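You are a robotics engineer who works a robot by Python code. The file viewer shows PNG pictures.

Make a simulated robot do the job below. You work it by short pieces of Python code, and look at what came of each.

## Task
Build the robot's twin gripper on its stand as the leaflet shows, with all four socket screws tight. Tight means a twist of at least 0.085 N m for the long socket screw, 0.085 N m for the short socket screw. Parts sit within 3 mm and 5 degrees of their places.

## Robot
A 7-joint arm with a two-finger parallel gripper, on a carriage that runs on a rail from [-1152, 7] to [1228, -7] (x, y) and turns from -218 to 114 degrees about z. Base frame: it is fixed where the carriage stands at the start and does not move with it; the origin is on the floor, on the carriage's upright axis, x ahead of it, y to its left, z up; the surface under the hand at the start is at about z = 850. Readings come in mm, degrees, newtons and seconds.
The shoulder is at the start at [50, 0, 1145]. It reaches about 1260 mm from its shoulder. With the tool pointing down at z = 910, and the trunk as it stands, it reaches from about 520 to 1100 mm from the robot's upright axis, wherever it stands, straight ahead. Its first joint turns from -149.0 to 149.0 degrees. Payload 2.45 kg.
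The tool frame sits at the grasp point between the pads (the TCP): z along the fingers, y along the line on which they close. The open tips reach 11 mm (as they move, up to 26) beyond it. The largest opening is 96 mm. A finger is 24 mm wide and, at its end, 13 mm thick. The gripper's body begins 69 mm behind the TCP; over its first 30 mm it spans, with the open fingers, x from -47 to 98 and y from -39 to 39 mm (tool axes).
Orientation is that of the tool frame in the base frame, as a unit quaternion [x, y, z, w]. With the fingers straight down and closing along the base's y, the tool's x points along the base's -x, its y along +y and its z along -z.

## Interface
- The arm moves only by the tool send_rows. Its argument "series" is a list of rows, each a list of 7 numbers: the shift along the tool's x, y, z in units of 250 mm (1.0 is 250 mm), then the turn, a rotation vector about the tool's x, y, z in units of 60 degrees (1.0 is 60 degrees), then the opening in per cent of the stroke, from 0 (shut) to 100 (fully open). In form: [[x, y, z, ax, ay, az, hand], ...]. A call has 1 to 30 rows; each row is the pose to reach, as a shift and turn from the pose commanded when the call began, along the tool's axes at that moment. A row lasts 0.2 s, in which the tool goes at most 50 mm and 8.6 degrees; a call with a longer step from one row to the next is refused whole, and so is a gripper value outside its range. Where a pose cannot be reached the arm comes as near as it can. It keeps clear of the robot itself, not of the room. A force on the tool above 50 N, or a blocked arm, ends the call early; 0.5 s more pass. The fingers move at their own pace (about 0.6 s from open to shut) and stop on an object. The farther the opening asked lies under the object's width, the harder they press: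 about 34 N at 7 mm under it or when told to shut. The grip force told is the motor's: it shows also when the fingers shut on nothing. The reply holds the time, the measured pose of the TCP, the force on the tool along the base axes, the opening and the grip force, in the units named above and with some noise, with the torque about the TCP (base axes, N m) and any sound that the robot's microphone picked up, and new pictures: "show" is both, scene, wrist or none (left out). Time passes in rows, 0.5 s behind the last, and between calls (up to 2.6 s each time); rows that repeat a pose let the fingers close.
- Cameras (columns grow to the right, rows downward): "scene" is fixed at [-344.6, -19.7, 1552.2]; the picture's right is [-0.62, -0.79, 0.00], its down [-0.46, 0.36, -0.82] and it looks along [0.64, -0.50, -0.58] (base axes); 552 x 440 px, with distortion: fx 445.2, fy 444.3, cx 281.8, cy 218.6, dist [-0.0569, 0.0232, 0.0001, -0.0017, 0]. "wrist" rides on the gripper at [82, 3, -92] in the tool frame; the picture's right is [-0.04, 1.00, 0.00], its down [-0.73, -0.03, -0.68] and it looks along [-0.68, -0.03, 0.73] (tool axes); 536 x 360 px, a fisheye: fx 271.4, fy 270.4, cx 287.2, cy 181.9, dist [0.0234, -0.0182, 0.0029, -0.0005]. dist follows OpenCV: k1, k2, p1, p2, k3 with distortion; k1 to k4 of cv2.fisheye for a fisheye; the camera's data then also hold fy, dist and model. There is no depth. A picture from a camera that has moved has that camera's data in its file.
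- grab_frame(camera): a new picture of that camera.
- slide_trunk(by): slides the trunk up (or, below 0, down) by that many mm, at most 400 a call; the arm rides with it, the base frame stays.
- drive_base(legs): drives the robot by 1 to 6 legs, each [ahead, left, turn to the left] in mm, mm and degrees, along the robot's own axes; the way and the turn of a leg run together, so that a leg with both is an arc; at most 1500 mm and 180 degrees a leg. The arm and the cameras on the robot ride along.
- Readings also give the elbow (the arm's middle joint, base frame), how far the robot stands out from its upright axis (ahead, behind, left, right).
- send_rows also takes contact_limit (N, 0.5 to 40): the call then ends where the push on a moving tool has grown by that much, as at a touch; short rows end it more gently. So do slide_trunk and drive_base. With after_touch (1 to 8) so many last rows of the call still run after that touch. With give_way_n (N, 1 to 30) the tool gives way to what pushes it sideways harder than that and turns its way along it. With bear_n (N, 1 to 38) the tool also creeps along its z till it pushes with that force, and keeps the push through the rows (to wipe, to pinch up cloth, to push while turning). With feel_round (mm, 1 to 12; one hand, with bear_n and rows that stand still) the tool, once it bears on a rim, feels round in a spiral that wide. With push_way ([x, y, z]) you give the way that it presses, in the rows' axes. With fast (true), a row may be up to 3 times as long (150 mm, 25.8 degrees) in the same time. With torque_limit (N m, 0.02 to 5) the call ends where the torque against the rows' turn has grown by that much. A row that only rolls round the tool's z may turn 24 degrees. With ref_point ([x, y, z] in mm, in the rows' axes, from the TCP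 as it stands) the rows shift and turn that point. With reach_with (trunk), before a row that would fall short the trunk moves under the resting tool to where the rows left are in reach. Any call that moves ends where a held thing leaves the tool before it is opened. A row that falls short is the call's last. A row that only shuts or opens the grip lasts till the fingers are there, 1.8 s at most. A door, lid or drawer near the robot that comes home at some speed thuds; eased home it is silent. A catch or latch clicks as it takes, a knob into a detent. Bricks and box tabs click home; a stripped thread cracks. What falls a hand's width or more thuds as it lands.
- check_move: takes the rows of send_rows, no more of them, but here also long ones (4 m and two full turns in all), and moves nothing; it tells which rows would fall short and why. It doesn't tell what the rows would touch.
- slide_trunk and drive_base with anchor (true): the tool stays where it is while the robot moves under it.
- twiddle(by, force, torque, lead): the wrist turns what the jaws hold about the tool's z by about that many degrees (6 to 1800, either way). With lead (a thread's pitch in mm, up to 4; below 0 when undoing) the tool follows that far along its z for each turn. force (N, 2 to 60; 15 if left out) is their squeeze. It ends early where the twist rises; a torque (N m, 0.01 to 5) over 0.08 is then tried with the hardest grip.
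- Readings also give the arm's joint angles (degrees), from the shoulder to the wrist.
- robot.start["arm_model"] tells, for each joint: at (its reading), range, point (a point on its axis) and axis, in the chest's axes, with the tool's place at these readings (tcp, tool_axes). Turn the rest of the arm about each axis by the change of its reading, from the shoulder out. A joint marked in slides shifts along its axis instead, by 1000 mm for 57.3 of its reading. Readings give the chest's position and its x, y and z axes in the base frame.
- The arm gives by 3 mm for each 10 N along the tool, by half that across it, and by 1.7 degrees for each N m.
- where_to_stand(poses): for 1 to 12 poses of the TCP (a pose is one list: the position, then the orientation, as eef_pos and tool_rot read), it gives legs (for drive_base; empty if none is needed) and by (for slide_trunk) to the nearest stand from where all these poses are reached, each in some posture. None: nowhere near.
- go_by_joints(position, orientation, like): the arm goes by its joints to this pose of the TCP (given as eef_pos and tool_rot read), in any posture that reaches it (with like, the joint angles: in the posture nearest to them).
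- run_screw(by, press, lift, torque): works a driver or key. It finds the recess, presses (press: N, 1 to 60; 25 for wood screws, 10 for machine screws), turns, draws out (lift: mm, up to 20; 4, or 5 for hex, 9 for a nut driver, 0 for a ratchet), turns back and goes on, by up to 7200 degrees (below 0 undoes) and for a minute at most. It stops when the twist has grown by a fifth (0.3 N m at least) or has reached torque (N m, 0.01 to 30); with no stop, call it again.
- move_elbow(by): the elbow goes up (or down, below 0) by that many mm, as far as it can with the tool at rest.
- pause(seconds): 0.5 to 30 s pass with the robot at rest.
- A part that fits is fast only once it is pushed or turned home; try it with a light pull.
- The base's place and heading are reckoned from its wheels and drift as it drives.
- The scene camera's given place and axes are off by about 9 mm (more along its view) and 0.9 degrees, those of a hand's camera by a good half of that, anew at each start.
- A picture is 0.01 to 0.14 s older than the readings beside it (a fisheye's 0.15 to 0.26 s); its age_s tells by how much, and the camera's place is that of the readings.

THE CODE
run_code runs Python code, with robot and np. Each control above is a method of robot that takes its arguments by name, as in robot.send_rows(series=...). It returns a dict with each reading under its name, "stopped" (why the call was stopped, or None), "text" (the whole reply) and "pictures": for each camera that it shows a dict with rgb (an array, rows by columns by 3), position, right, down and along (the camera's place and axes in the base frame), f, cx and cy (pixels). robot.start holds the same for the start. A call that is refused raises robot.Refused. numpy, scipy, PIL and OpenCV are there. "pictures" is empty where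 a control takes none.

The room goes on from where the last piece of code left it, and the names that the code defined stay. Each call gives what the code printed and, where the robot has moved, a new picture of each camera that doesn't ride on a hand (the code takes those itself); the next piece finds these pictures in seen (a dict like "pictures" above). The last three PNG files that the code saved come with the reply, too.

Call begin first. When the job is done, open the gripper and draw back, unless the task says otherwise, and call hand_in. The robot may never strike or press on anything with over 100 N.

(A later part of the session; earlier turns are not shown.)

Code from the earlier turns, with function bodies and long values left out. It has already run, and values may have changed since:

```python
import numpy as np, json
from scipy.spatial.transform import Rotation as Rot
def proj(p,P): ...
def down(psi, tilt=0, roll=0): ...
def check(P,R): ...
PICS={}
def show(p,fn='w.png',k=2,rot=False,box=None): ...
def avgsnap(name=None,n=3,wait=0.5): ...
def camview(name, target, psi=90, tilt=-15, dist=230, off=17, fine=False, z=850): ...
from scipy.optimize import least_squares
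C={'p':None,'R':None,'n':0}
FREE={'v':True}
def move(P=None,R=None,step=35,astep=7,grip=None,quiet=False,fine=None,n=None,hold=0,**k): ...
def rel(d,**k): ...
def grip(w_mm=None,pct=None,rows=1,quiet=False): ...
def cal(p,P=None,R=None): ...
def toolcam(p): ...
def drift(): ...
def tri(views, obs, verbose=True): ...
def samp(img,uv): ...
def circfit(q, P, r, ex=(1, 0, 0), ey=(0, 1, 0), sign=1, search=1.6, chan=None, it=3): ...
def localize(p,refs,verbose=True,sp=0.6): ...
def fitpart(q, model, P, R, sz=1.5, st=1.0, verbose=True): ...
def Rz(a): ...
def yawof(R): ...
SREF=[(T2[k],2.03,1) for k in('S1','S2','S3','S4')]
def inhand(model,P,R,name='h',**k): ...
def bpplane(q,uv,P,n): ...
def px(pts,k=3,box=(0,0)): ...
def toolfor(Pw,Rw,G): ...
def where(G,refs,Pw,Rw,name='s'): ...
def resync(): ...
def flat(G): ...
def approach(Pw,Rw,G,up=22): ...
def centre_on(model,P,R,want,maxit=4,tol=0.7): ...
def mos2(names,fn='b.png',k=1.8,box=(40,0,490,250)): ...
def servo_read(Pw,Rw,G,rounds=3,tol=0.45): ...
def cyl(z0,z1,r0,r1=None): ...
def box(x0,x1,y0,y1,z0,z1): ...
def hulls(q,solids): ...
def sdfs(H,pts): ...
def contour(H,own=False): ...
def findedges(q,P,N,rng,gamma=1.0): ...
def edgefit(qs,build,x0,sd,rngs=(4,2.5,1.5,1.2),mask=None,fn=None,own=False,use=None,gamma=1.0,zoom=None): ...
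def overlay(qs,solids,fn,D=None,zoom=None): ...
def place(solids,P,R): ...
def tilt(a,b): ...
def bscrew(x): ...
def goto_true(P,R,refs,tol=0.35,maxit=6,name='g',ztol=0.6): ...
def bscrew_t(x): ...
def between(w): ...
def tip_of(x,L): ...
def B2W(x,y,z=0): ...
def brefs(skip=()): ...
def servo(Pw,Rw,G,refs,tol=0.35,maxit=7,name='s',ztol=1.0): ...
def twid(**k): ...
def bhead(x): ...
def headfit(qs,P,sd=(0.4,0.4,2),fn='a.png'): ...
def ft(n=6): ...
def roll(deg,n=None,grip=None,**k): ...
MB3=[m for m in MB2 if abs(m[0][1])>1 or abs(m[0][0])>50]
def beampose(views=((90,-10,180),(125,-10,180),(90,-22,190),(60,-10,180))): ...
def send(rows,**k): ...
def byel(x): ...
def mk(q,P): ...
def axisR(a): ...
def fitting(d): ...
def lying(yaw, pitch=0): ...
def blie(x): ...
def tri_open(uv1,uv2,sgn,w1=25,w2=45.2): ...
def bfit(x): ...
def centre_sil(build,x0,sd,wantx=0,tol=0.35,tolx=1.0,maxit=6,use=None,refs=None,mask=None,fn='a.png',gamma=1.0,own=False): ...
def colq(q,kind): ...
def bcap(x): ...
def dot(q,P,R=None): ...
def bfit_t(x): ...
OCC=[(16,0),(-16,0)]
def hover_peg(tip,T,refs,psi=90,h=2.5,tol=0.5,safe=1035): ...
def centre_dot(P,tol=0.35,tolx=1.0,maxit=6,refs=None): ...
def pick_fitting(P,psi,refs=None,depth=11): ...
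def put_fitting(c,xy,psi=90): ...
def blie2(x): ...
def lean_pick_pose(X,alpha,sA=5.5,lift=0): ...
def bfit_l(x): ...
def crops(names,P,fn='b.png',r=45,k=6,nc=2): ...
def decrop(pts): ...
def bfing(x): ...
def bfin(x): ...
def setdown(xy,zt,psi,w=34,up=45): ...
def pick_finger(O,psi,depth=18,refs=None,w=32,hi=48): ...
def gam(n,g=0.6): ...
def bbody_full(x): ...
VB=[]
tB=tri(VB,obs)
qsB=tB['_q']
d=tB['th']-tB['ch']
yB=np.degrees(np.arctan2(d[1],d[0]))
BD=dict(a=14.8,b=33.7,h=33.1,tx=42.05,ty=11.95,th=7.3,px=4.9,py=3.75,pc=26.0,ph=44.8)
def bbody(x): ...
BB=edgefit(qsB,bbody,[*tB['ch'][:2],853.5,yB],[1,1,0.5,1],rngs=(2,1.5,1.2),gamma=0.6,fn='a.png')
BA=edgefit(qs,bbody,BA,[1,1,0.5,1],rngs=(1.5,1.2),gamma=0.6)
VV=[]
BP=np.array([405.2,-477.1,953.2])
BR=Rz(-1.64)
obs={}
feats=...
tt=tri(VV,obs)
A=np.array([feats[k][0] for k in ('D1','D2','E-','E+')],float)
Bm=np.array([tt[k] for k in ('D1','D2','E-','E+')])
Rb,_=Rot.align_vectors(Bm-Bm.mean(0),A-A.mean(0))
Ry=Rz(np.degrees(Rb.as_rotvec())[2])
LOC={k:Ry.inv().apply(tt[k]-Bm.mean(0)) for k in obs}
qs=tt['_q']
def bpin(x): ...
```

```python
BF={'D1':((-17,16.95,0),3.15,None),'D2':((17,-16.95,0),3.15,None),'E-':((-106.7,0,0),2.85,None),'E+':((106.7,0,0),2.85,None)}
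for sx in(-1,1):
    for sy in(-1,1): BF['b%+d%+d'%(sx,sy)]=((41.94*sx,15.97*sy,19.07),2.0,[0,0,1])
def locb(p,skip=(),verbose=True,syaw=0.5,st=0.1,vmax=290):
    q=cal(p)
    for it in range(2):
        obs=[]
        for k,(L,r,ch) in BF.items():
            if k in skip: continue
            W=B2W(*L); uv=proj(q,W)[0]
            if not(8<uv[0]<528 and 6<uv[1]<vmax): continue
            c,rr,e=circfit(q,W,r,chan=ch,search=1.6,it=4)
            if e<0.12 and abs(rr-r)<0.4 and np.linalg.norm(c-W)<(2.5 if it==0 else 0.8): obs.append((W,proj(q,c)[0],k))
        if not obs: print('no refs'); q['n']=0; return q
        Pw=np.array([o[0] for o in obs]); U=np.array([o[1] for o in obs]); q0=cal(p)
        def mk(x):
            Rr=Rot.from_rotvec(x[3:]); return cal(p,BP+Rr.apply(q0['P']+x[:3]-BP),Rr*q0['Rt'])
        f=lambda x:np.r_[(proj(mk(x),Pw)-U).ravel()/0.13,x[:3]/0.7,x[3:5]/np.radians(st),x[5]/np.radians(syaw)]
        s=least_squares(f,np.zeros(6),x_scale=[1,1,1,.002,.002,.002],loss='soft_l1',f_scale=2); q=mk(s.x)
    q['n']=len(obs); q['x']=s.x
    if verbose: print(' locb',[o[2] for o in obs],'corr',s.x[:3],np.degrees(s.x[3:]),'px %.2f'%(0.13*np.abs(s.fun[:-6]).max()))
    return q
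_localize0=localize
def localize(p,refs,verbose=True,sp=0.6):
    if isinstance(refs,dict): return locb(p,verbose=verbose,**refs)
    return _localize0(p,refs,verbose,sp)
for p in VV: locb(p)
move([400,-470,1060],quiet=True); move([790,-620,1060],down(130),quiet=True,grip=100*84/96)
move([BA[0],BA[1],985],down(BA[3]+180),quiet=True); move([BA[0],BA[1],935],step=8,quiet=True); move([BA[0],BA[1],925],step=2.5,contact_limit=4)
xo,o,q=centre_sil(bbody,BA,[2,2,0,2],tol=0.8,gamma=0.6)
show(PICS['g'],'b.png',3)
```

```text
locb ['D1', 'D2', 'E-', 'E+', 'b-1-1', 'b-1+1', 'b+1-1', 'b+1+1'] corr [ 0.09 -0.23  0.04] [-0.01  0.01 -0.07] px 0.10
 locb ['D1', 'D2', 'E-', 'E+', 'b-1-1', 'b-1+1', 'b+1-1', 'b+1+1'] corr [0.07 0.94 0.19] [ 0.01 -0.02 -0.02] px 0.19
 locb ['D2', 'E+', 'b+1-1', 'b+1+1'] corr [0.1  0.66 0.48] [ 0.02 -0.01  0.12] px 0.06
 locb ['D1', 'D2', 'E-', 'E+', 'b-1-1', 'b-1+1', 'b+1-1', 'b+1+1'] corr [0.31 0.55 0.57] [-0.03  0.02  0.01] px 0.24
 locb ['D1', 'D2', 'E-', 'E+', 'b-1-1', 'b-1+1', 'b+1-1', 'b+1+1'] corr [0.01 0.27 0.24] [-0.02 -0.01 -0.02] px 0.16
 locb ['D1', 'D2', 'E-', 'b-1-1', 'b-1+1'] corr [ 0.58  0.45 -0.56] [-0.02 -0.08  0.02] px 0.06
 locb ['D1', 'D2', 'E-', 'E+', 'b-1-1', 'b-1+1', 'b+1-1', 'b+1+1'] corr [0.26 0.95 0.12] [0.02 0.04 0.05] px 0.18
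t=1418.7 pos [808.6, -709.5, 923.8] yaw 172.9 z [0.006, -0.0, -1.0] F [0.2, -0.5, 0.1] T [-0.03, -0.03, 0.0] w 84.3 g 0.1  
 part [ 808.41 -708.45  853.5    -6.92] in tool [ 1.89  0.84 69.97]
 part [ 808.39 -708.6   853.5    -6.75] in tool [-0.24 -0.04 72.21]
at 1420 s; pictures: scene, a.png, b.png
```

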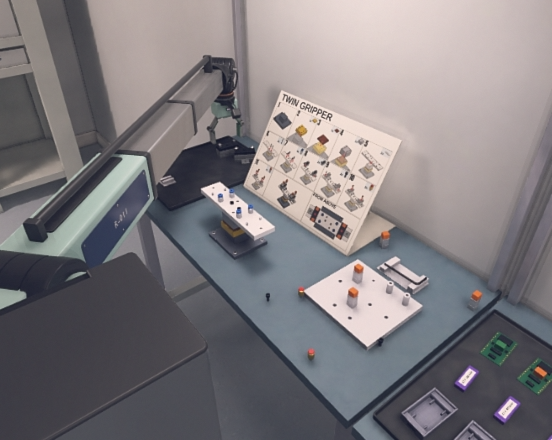

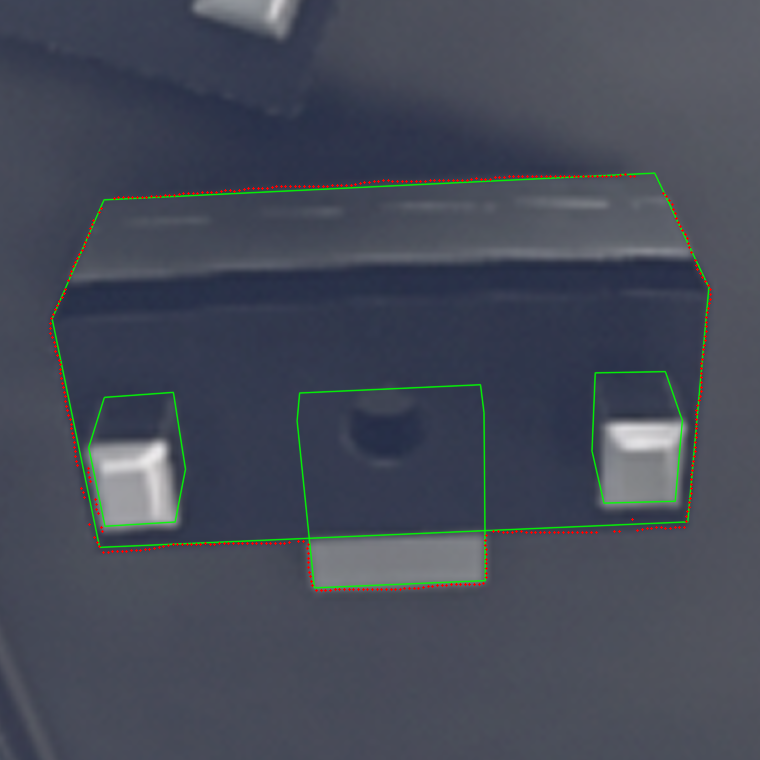

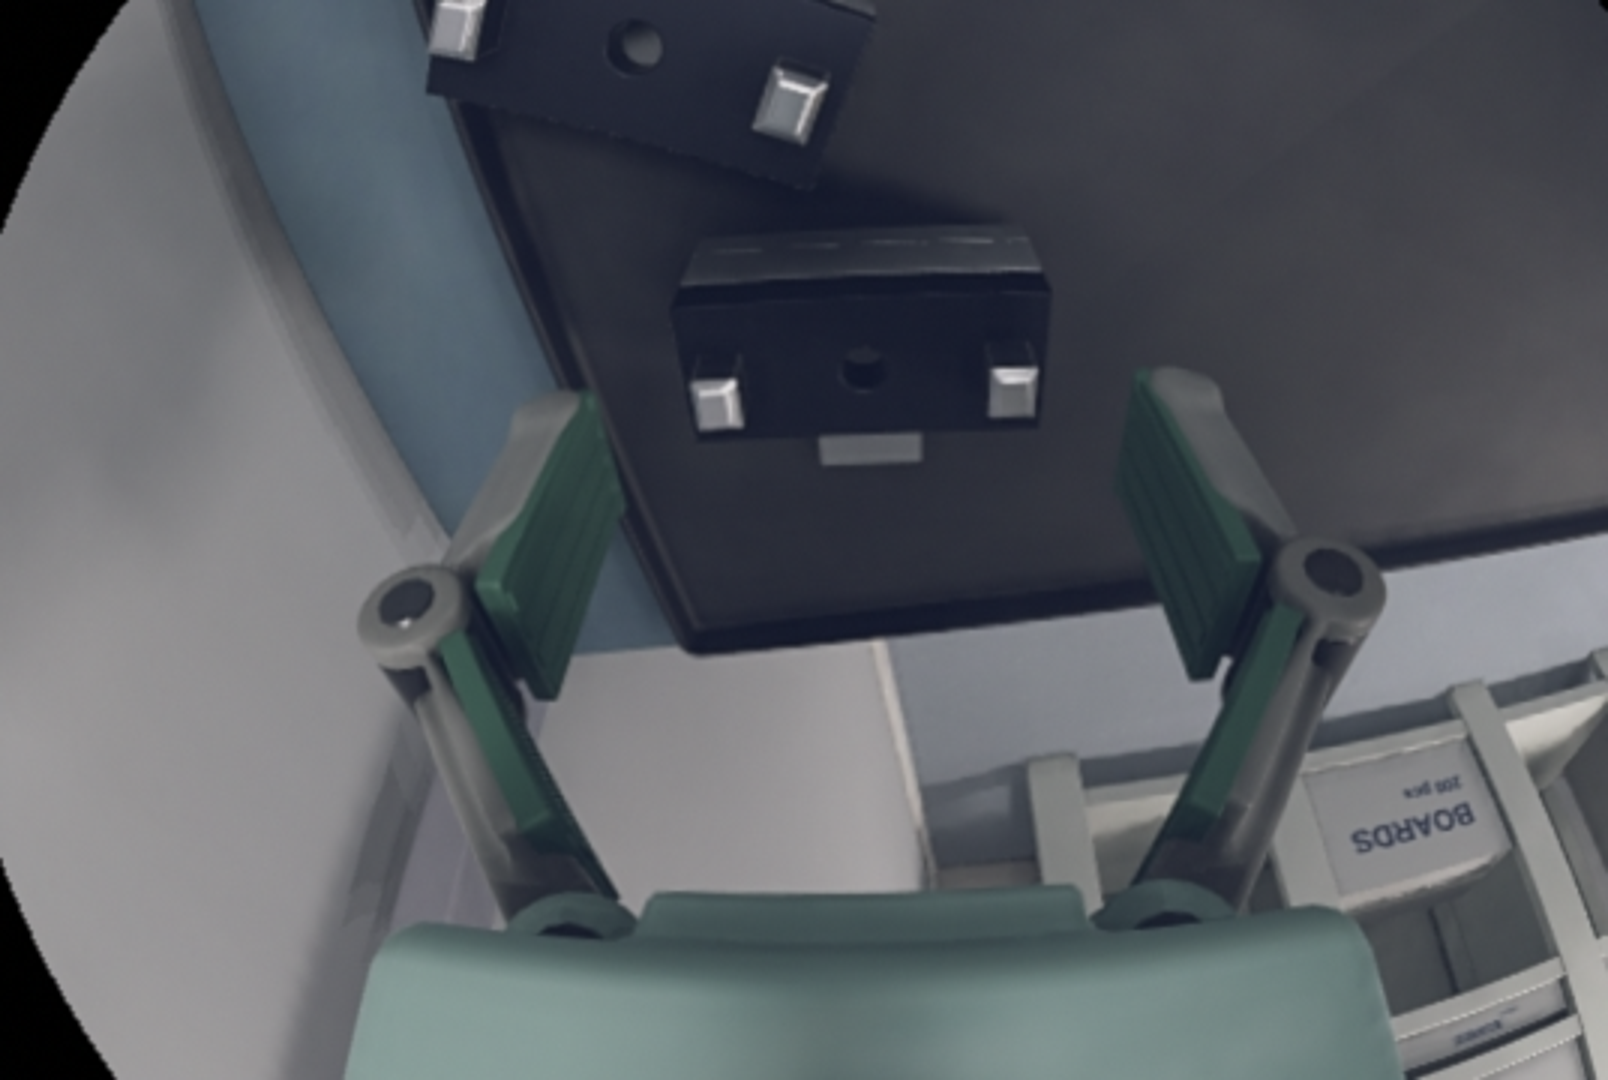

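```python
FREE['v']=False
r=rel([0,0,-(o[2]-35.5)],step=2.5,contact_limit=3); assert not r['stopped']
xo,o,q=centre_sil(bbody,xo,[2,2,0,2],tol=0.5,gamma=0.6)
F0,T0=ft(4)
grip(73,quiet=True); grip(pct=0,rows=2)
FREE['v']=False; rel([0,0,15],step=2,contact_limit=8); FREE['v']=True
F1,T1=ft(4); print('weight',F1-F0)
move([*C['p'][:2],1000],step=15,quiet=True)
p=avgsnap('h'); show(p,'b.png',3)
```

```text
t=1423.9 pos [808.0, -707.6, 887.5] yaw 172.9 z [0.006, -0.0, -1.0] F [-0.4, -0.3, -0.4] T [-0.03, -0.04, -0.02] w 84.3 g 0.1  
 part [ 807.95 -707.96  853.5    -7.39] in tool [ 0.56 -0.57 33.98]
 part [ 808.04 -709.09  853.5    -6.88] in tool [-1.    0.01 33.97]
 part [ 808.37 -708.66  853.5    -6.72] in tool [ 0.03  0.56 33.82]
t=1430.2 pos [807.5, -708.6, 888.0] yaw 172.9 z [0.006, -0.0, -1.0] F [-0.11, 0.05, 0.38] T [-0.04, 0.02, -0.01] w 68.3 g 34.3  
t=1432.2 pos [808.5, -708.6, 902.5] yaw 172.9 z [0.006, -0.0, -1.0] F [0.0, -0.5, -1.4] T [-0.03, -0.01, 0.01] w 68.3 g 33.4  
weight [ 0.12  0.11 -1.77]
at 1437 s; pictures: scene, a.png, b.png
```

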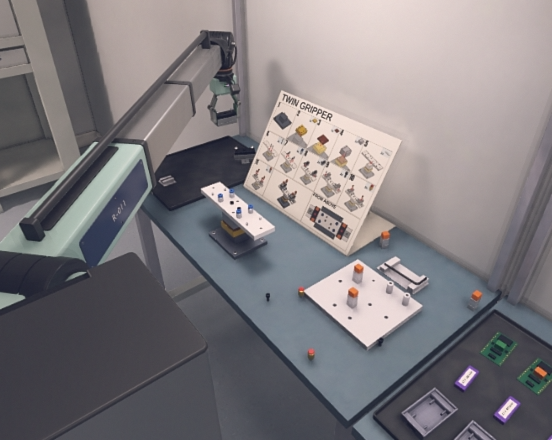

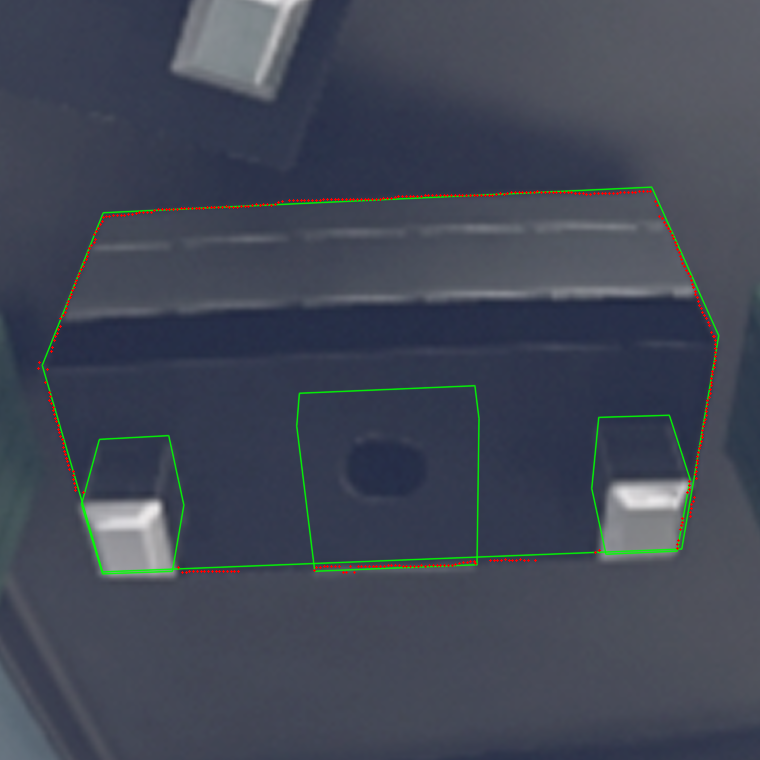

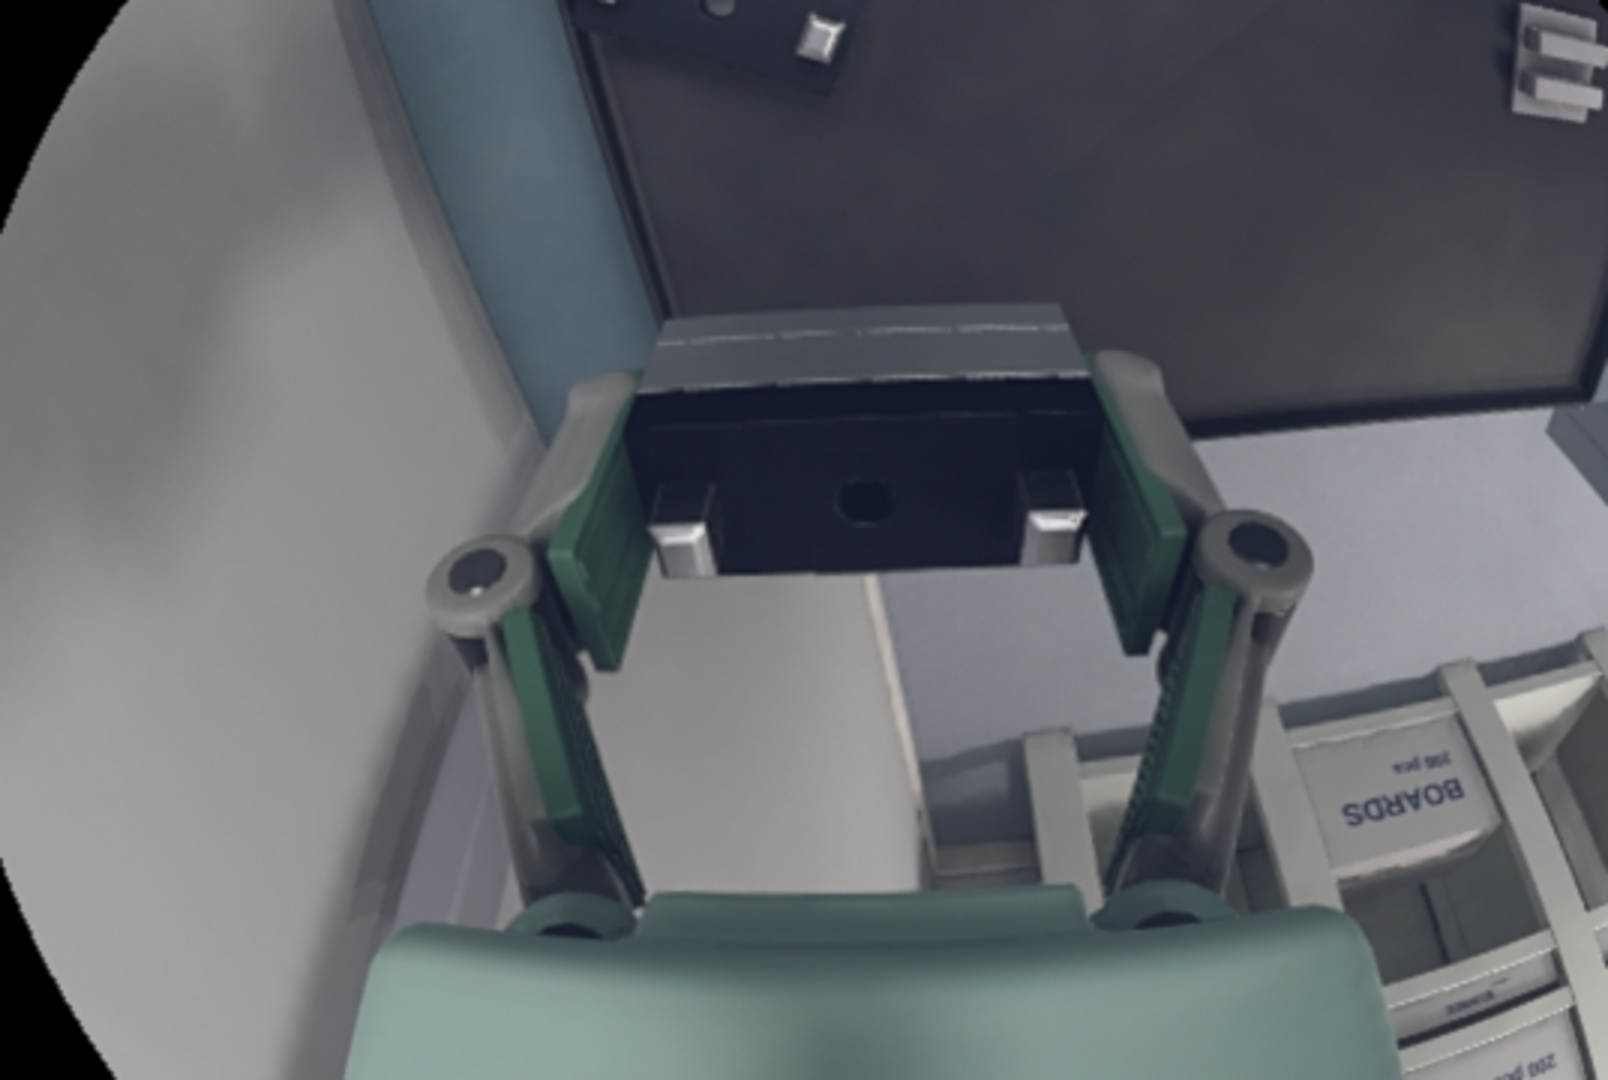

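```python
def dbox(x0,x1,y0,y1,z0,z1,n=9):
    t=np.linspace(0,1,n)[:,None]; c=box(x0,x1,y0,y1,z0,z1); E=[]
    for i in range(8):
        for j in range(i+1,8):
            if (c[i]!=c[j]).sum()==1: E.append(c[i]+(c[j]-c[i])*t)
    return np.vstack(E)
def body_solids(d=None):
    d=d or BD; a,b,h,tx,ty,th,px_,py_,pc,ph=d.values()
    return [dbox(-a,a,-b,b,0,h),dbox(a,tx,-ty,ty,0,th,4),box(-px_,px_,pc-py_,pc+py_,h,ph-1.5),box(-px_,px_,-pc-py_,-pc+py_,h,ph-1.5)]
def bbody(x): return place(body_solids(),x[:3],Rz(x[3]))
RB0=down(180).inv()   # body in tool: tab away from the camera
def Gof(x,R0=RB0): return np.array(x[:3]),Rot.from_rotvec(np.radians(x[3:6]))*R0
def bbody_h(x): return place(body_solids(),*Gof(x))
move([800,-620,1060],quiet=True)
Tg=B2W(77.8,0,0)
move([Tg[0]+40,Tg[1],1060],down(178.4),quiet=True)
move([Tg[0],Tg[1],1020],step=10,quiet=True)
p=avgsnap('h',n=4); show(p,'b.png',3); qh=toolcam(p)
xh=edgefit([qh],bbody_h,[0,0,33.9,0,0,0],[1.5,1,1,0.5,1,1],gamma=0.7,fn='a.png',rngs=(3,2,1.2,1.2)); print(xh)
G=Gof(xh); M=G[1].as_matrix(); print(circfit(qh,G[0]+G[1].apply([0,0,33.1]),4.1,M[:,0],M[:,1]),G[0]+G[1].apply([0,0,33.1]))
```

```text
[-0.46  0.02 33.7   0.12  0.41  0.02]
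(array([-1.06,  0.  ,  0.6 ]), np.float64(4.115816818818713), np.float64(0.13768383504140513)) [-0.7   0.09  0.6 ]
at 1442 s; pictures: scene, b.png, a.png
```

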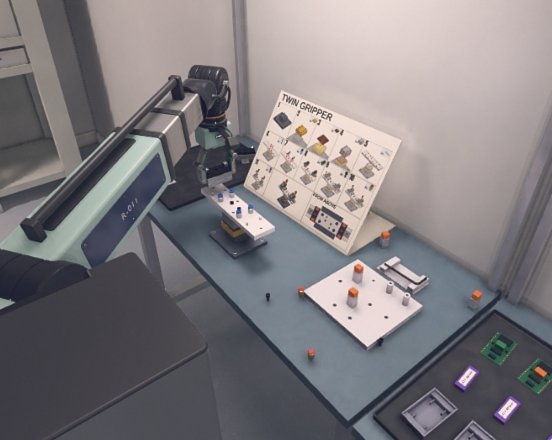

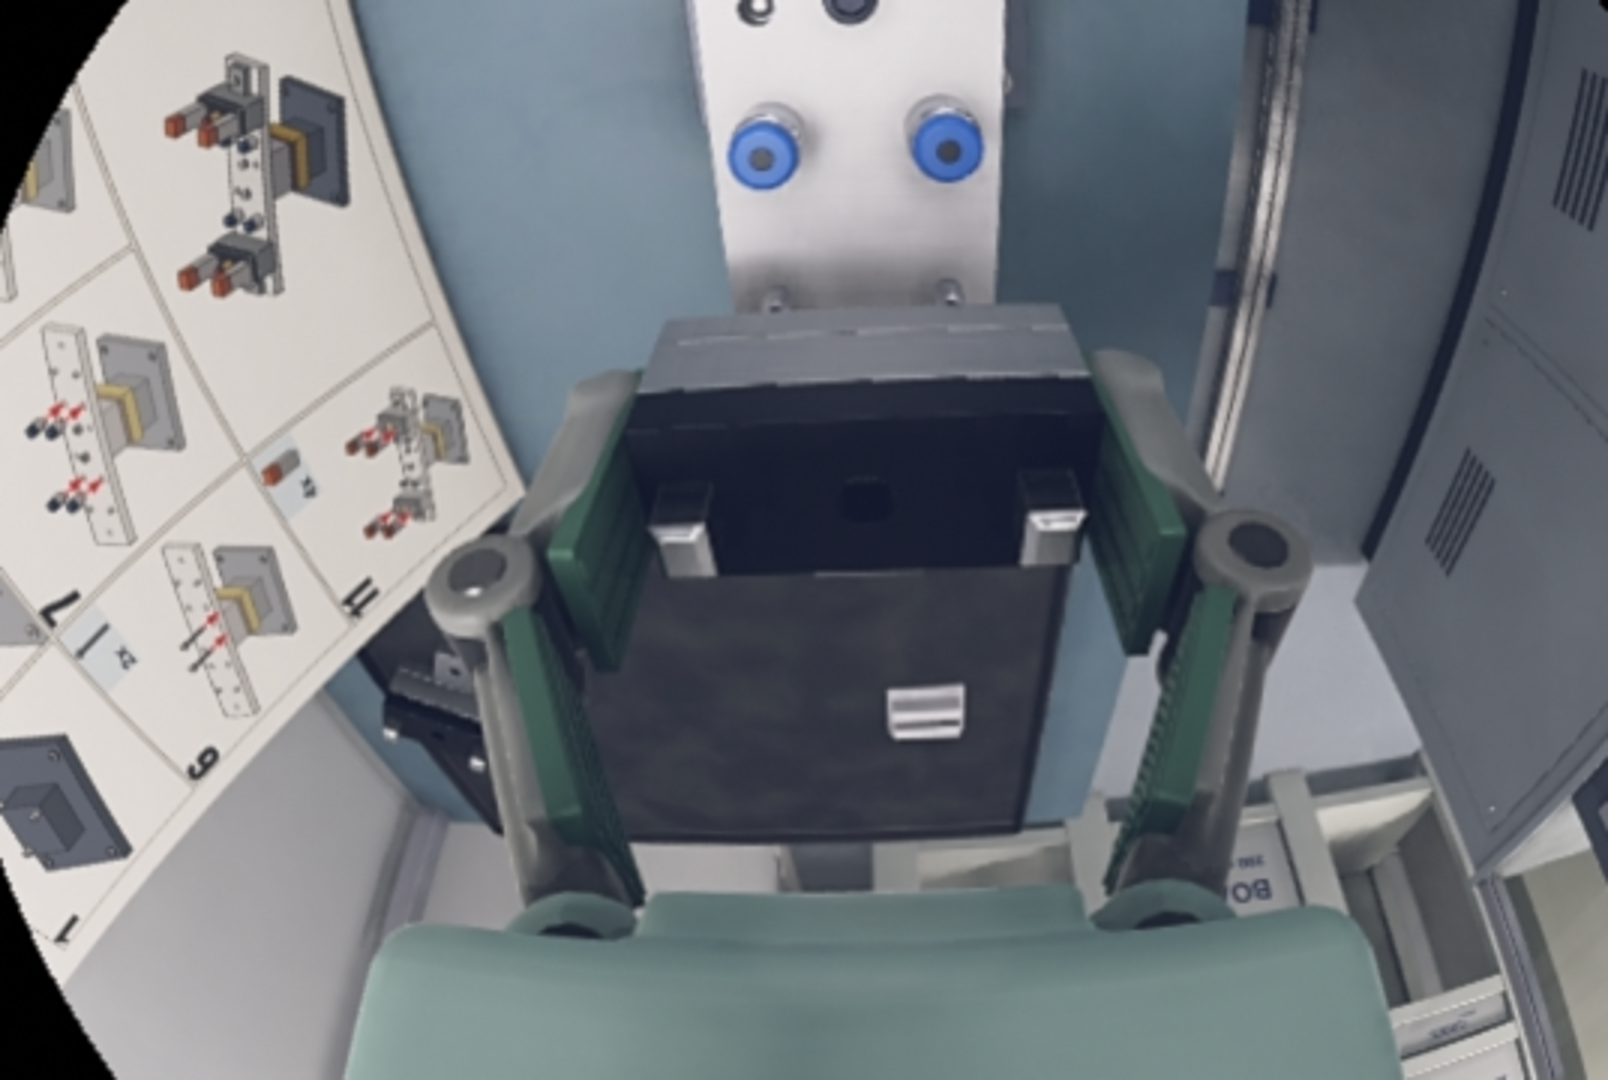

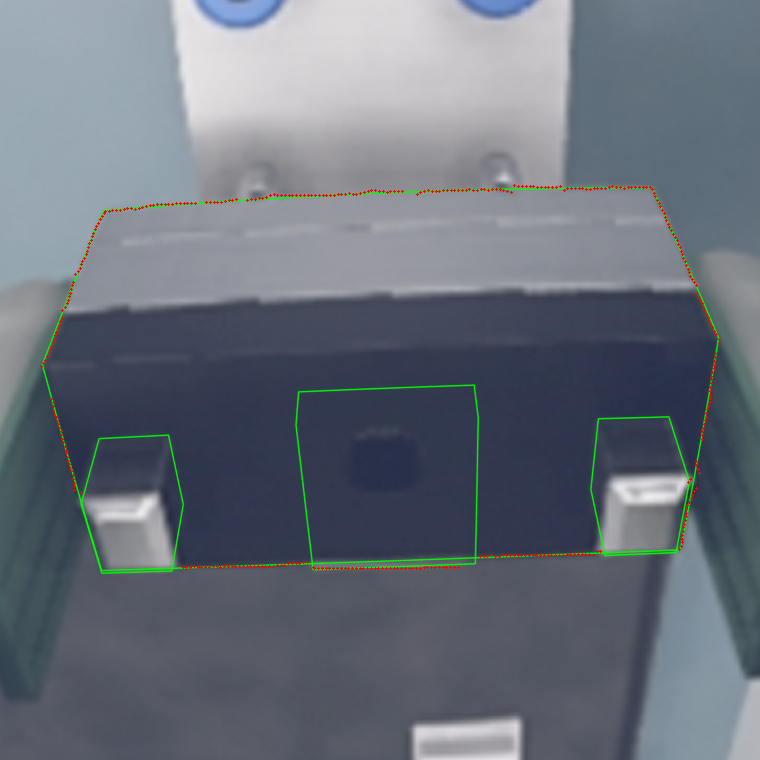

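```python
RF={'skip':('E+','E-'),'syaw':0.25}
approach(B2W(77.8,0,8),BR,G,up=12)
q,e=servo(B2W(77.8,0,8),BR,G,RF,tol=0.35)
show(PICS['s'],'b.png',3); locb(PICS['s'],**RF)
```

```text
t=1445.3 pos [481.7, -479.1, 994.7] yaw 178.5 z [0.004, 0.008, -1.0] F [-0.3, -0.7, -2.2] T [-0.01, 0.01, 0.01] w 68.3 g 33.7  
 err [-0.2  -0.89 -0.3 ] [-0.31 -0.13 -0.17] n 3
 err [0.03 0.11 0.06] [ 0.37 -0.09 -0.18] n 3
 locb ['D2', 'b+1-1', 'b+1+1'] corr [0.05 0.04 0.87] [-0.03  0.01  0.1 ] px 0.10
at 1447 s; pictures: scene, b.png
```

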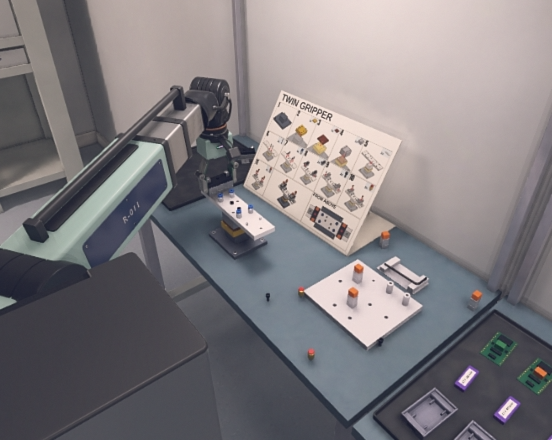

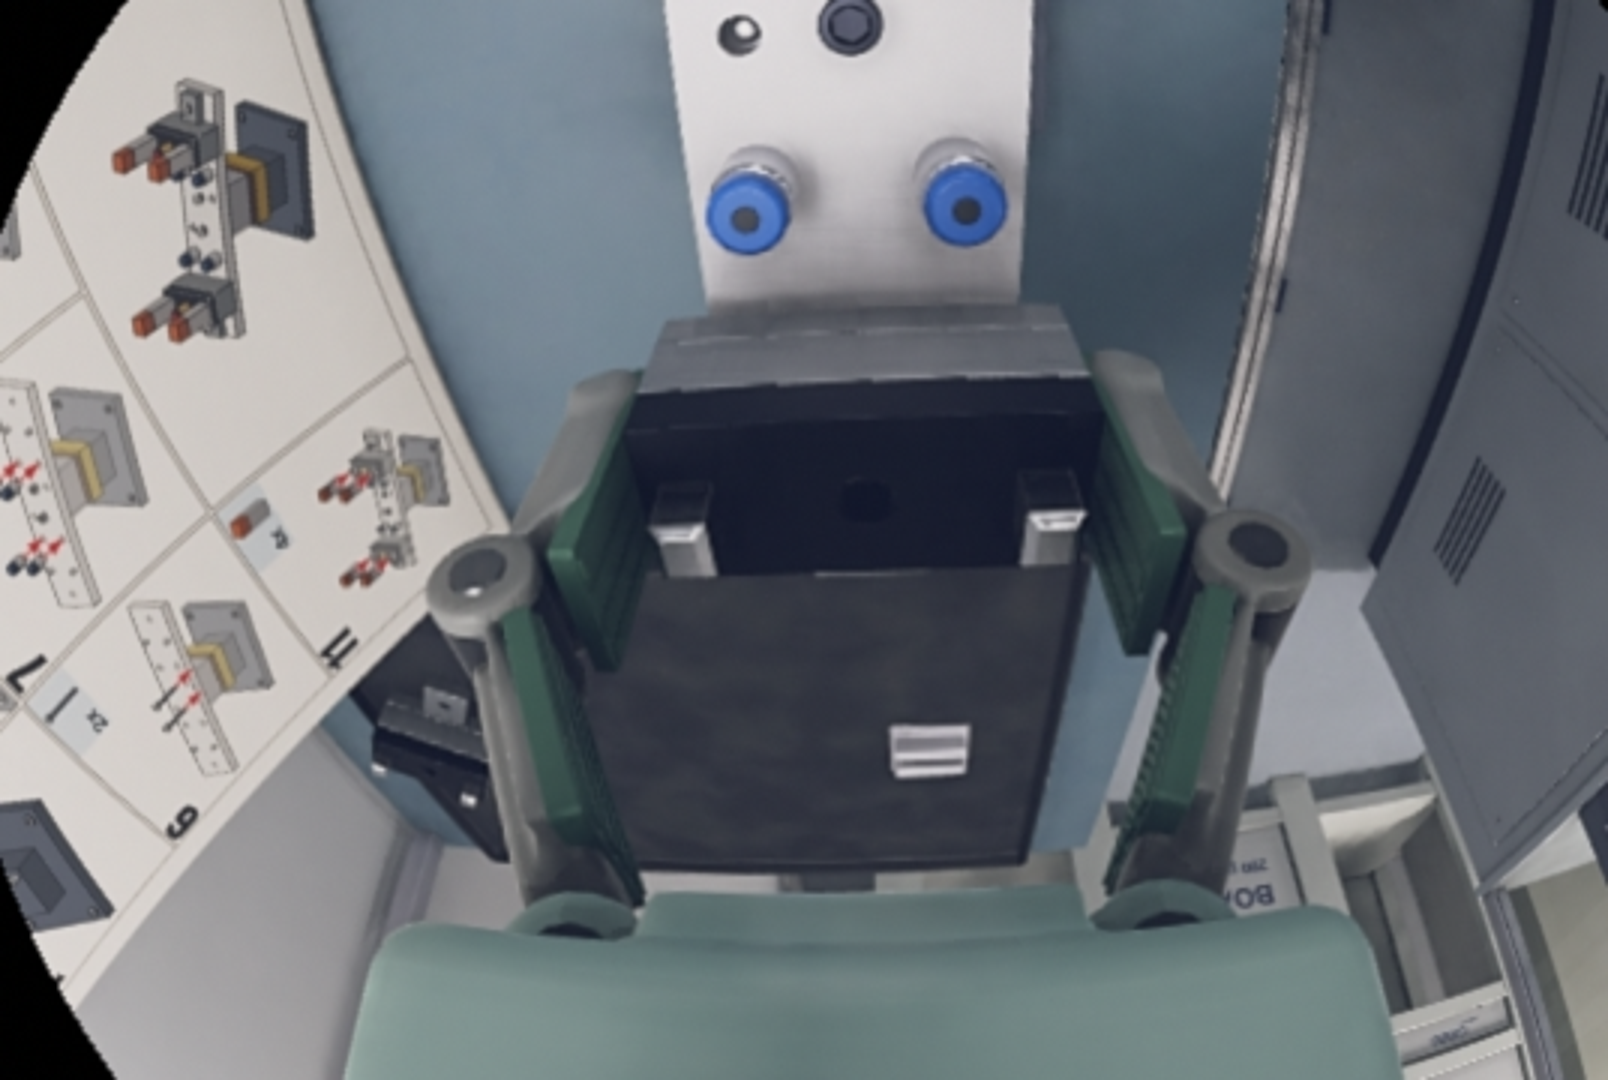

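```python
FREE['v']=False
r=rel([0,0,-8.5],step=0.7,contact_limit=2)
d=where(G,RF,B2W(77.8,0,0),BR); show(PICS['s'],'b.png',3)
```

```text
t=1450.2 pos [482.2, -479.4, 988.0] yaw 178.5 z [0.006, -0.004, -1.0] F [0.4, 0.1, -1.0] T [-0.02, 0.01, 0.0] w 68.3 g 33.7 STOP:stopped in row 13: touch 
 locb ['D2', 'b+1-1', 'b+1+1'] corr [0.9  0.1  0.11] [-0.01 -0.    0.08] px 0.03
 part-target [0.22 0.06 1.08] rot [-0.38  0.12  0.17] F [0.08, -0.07, -1.35] T [0.04, 0.0, -0.05]
at 1451 s; pictures: scene, b.png
```

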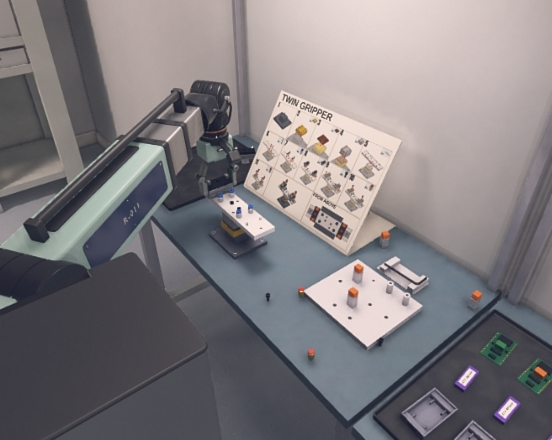

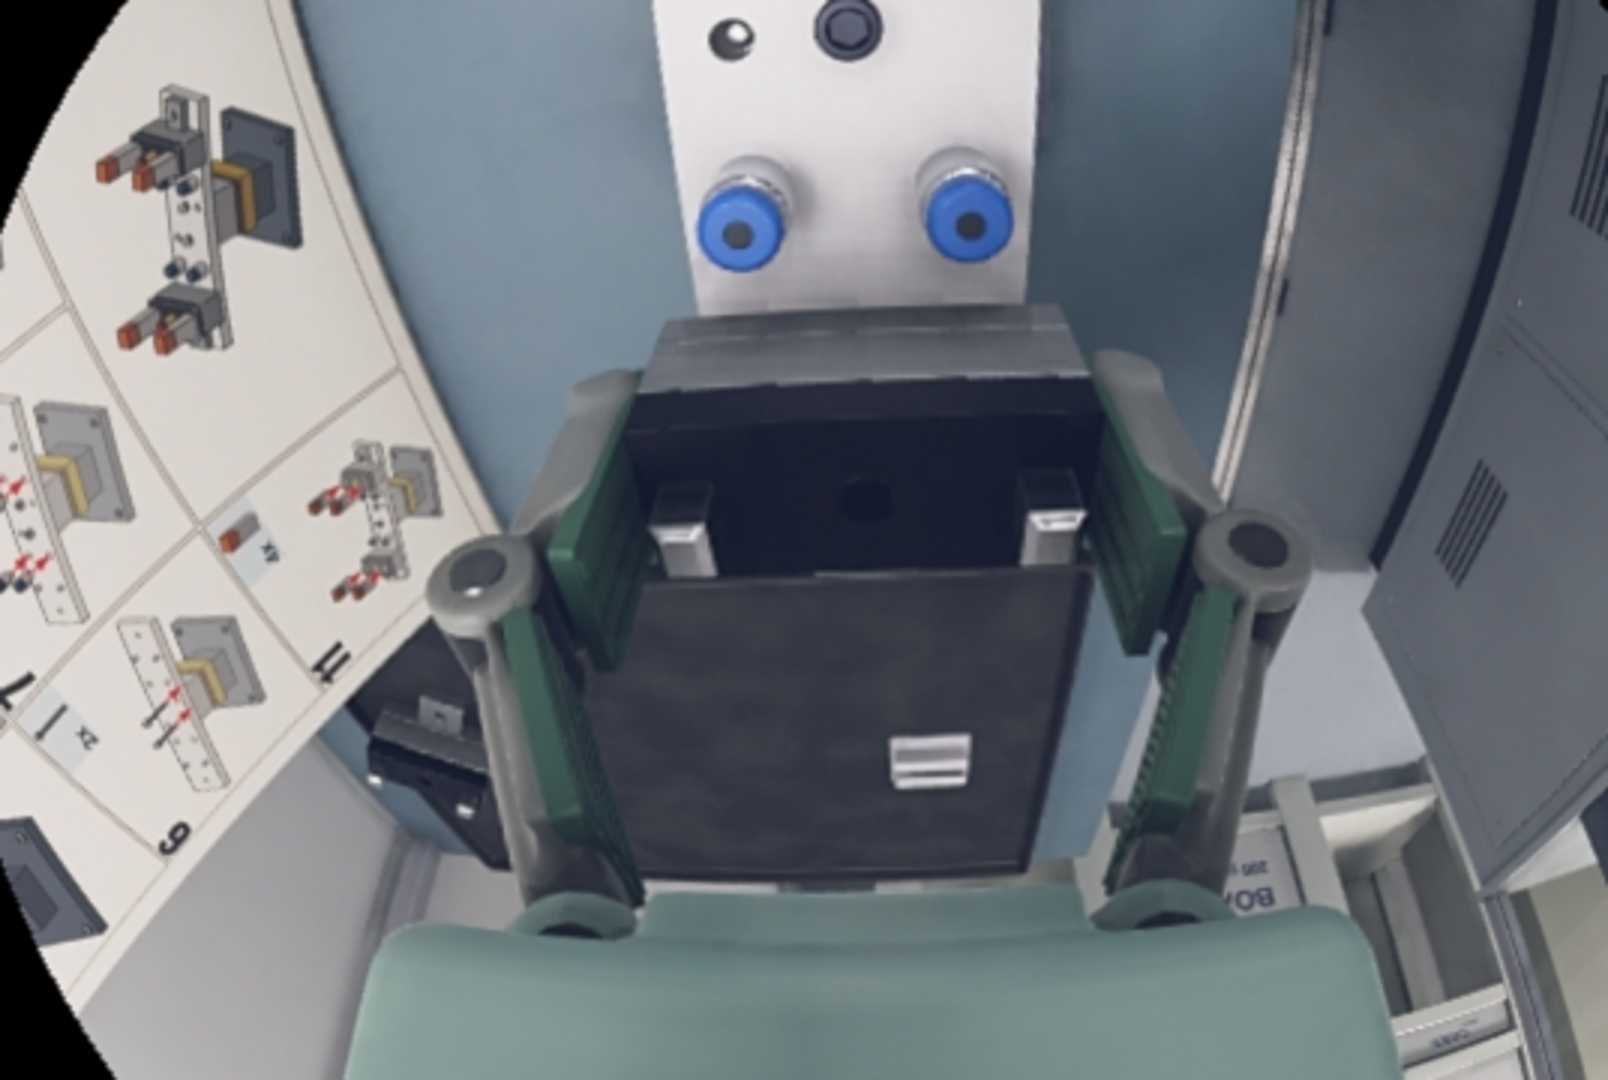

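```python
for i in range(4):
    r=rel([0,0,-0.6],step=0.3,quiet=True,contact_limit=5); F,T=ft(2); print(r['eef_pos'],F,r['stopped'])
    if F[2]>0.2: break
d=where(G,RF,B2W(77.8,0,0),BR)
```

```text
[481.6, -479.6, 987.7] [-0.14  0.14 -0.04] None
[481.3, -479.9, 987.6] [1.09 0.9  2.68] None
 locb ['D2', 'b+1-1', 'b+1+1'] corr [-0.1   0.38  0.16] [-0.02  0.01  0.11] px 0.07
 part-target [-0.67  0.23  0.64] rot [-0.12  0.11  0.14] F [1.01, 0.68, 2.78] T [0.12, 0.0, -0.02]
at 1455 s; pictures: scene
```

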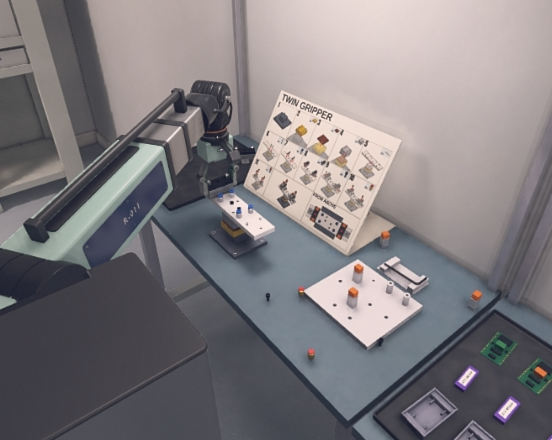

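```python
rel([0,0,0.5],step=0.5,quiet=True)
grip(74,quiet=True); grip(86,quiet=True); rel([0,0,40],step=4,contact_limit=4); FREE['v']=True
V=[]
for i,(tg,ps,ti,di) in enumerate([((490,-479,975),90,12,185),((490,-479,975),30,10,185),((490,-479,975),-10,5,185)]):
    V.append(camview('ba%d'%i,tg,psi=ps,tilt=ti,dist=di,off=14))
qs=[locb(p,skip=('E+',)) for p in V]
xa=edgefit(qs,bbody,[*B2W(77.8,0,0),-1.64],[1,1,1,1],rngs=(2,1.5,1.2),gamma=0.7,fn='a.png'); print(BR.inv().apply(xa[:3]-BP),xa[3]+1.64)
crops(['ba0','ba1','ba2'],B2W(90,0,15),r=80,k=4)
```

```text
t=1460.4 pos [482.1, -478.1, 1026.5] yaw 178.3 z [0.008, -0.002, -1.0] F [0.1, 0.1, -0.3] T [0.04, -0.01, -0.01] w 85.5 g 0.0  
ba0 [ 487.  -457.5 1040. ]
ba1 [ 505.  -465.2 1042.9]
ba2 [ 504.2 -479.  1044. ]
 locb ['D1', 'D2', 'E-', 'b-1-1', 'b-1+1', 'b+1-1', 'b+1+1'] corr [0.11 1.35 0.91] [ 0.01  0.05 -0.  ] px 0.07
 locb ['D1', 'D2', 'b-1-1', 'b+1-1', 'b+1+1'] corr [ 0.44 -0.04 -0.08] [-0.01 -0.05  0.19] px 0.14
 locb ['b-1-1', 'b-1+1', 'b+1-1', 'b+1+1'] corr [-0.4   0.65  0.09] [ 0.01 -0.02 -0.03] px 0.05
[77.39 -0.    0.21] -0.09422738250282636
at 1469 s; pictures: scene, a.png, b.png
```

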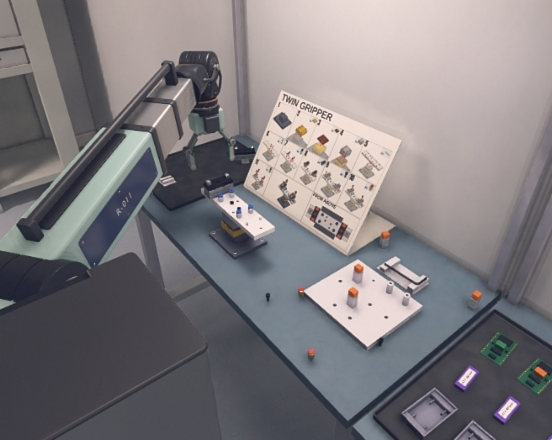

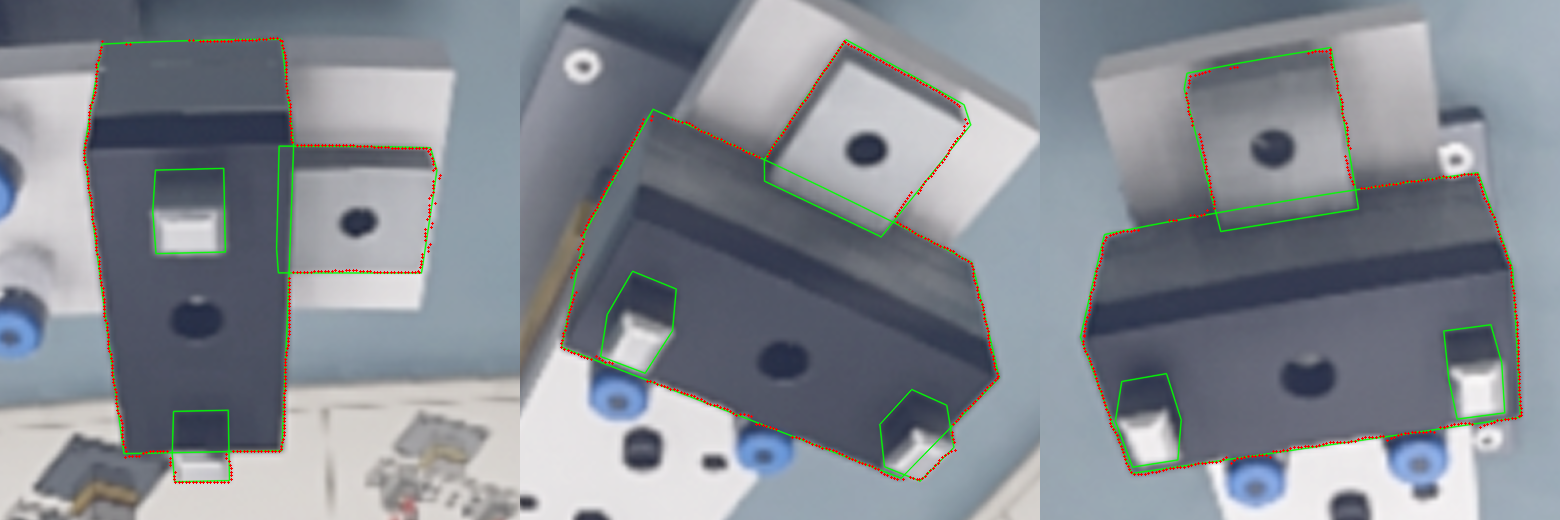

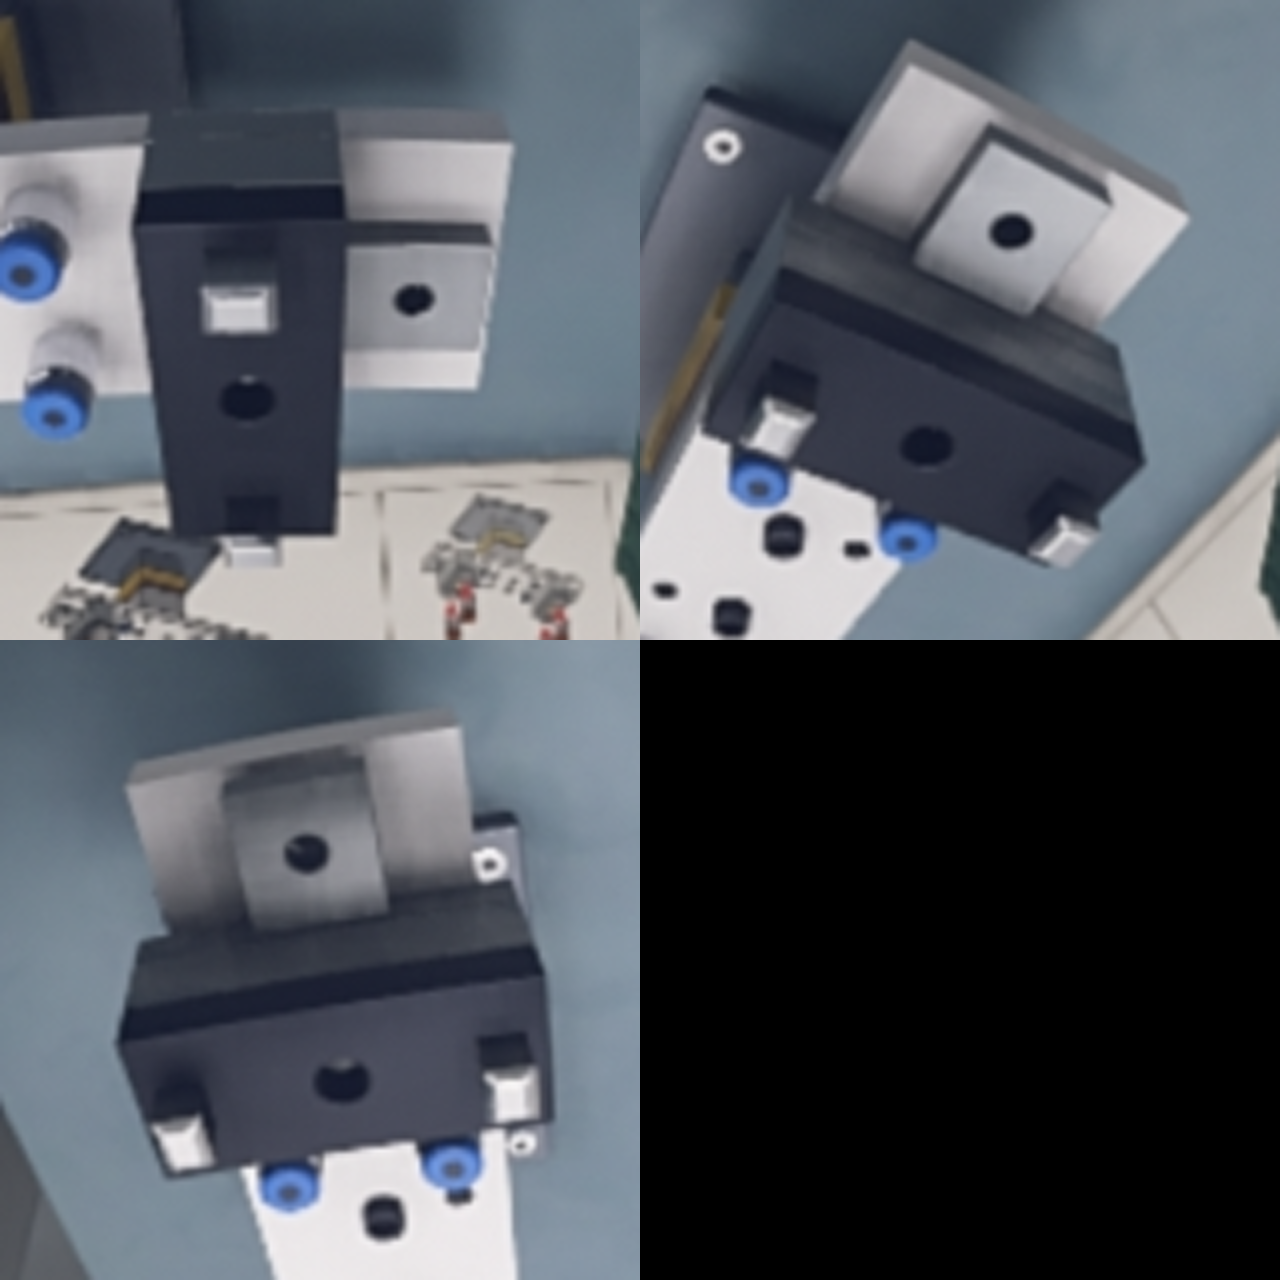

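```python
move([*C['p'][:2],1075],quiet=True); move([760,-600,1060],down(0),quiet=True,grip=100*80/96)
check([BB[0],BB[1],889],down(BB[3]-180))
move([BB[0]+15,BB[1]+20,1000],down(BB[3]-180),quiet=True)
move([BB[0],BB[1],940],step=8,quiet=True,contact_limit=5); r=move([BB[0],BB[1],925],step=2.5,contact_limit=4); print(r['joint angles'])
BB[2]=853.7
xo,o,q=centre_sil(bbody,BB,[2,2,0,2],tol=0.8,gamma=0.6)
show(PICS['g'],'b.png',3)
```

```text
every row is in reach
t=1478.4 pos [742.9, -733.1, 924.8] yaw -30.0 z [0.004, 0.001, -1.0] F [0.0, 0.3, -0.2] T [-0.03, 0.01, 0.01] w 79.5 g 0.0  
[51.1, 89.2, 13.8, 13.8, 0.2, -89.1, 158.8]
 part [ 744.25 -733.1   853.7   149.77] in tool [ 0.3  -0.82 70.89]
 part [ 744.11 -732.99  853.7   149.87] in tool [ 0.06  0.   71.26]
at 1480 s; pictures: scene, a.png, b.png
```

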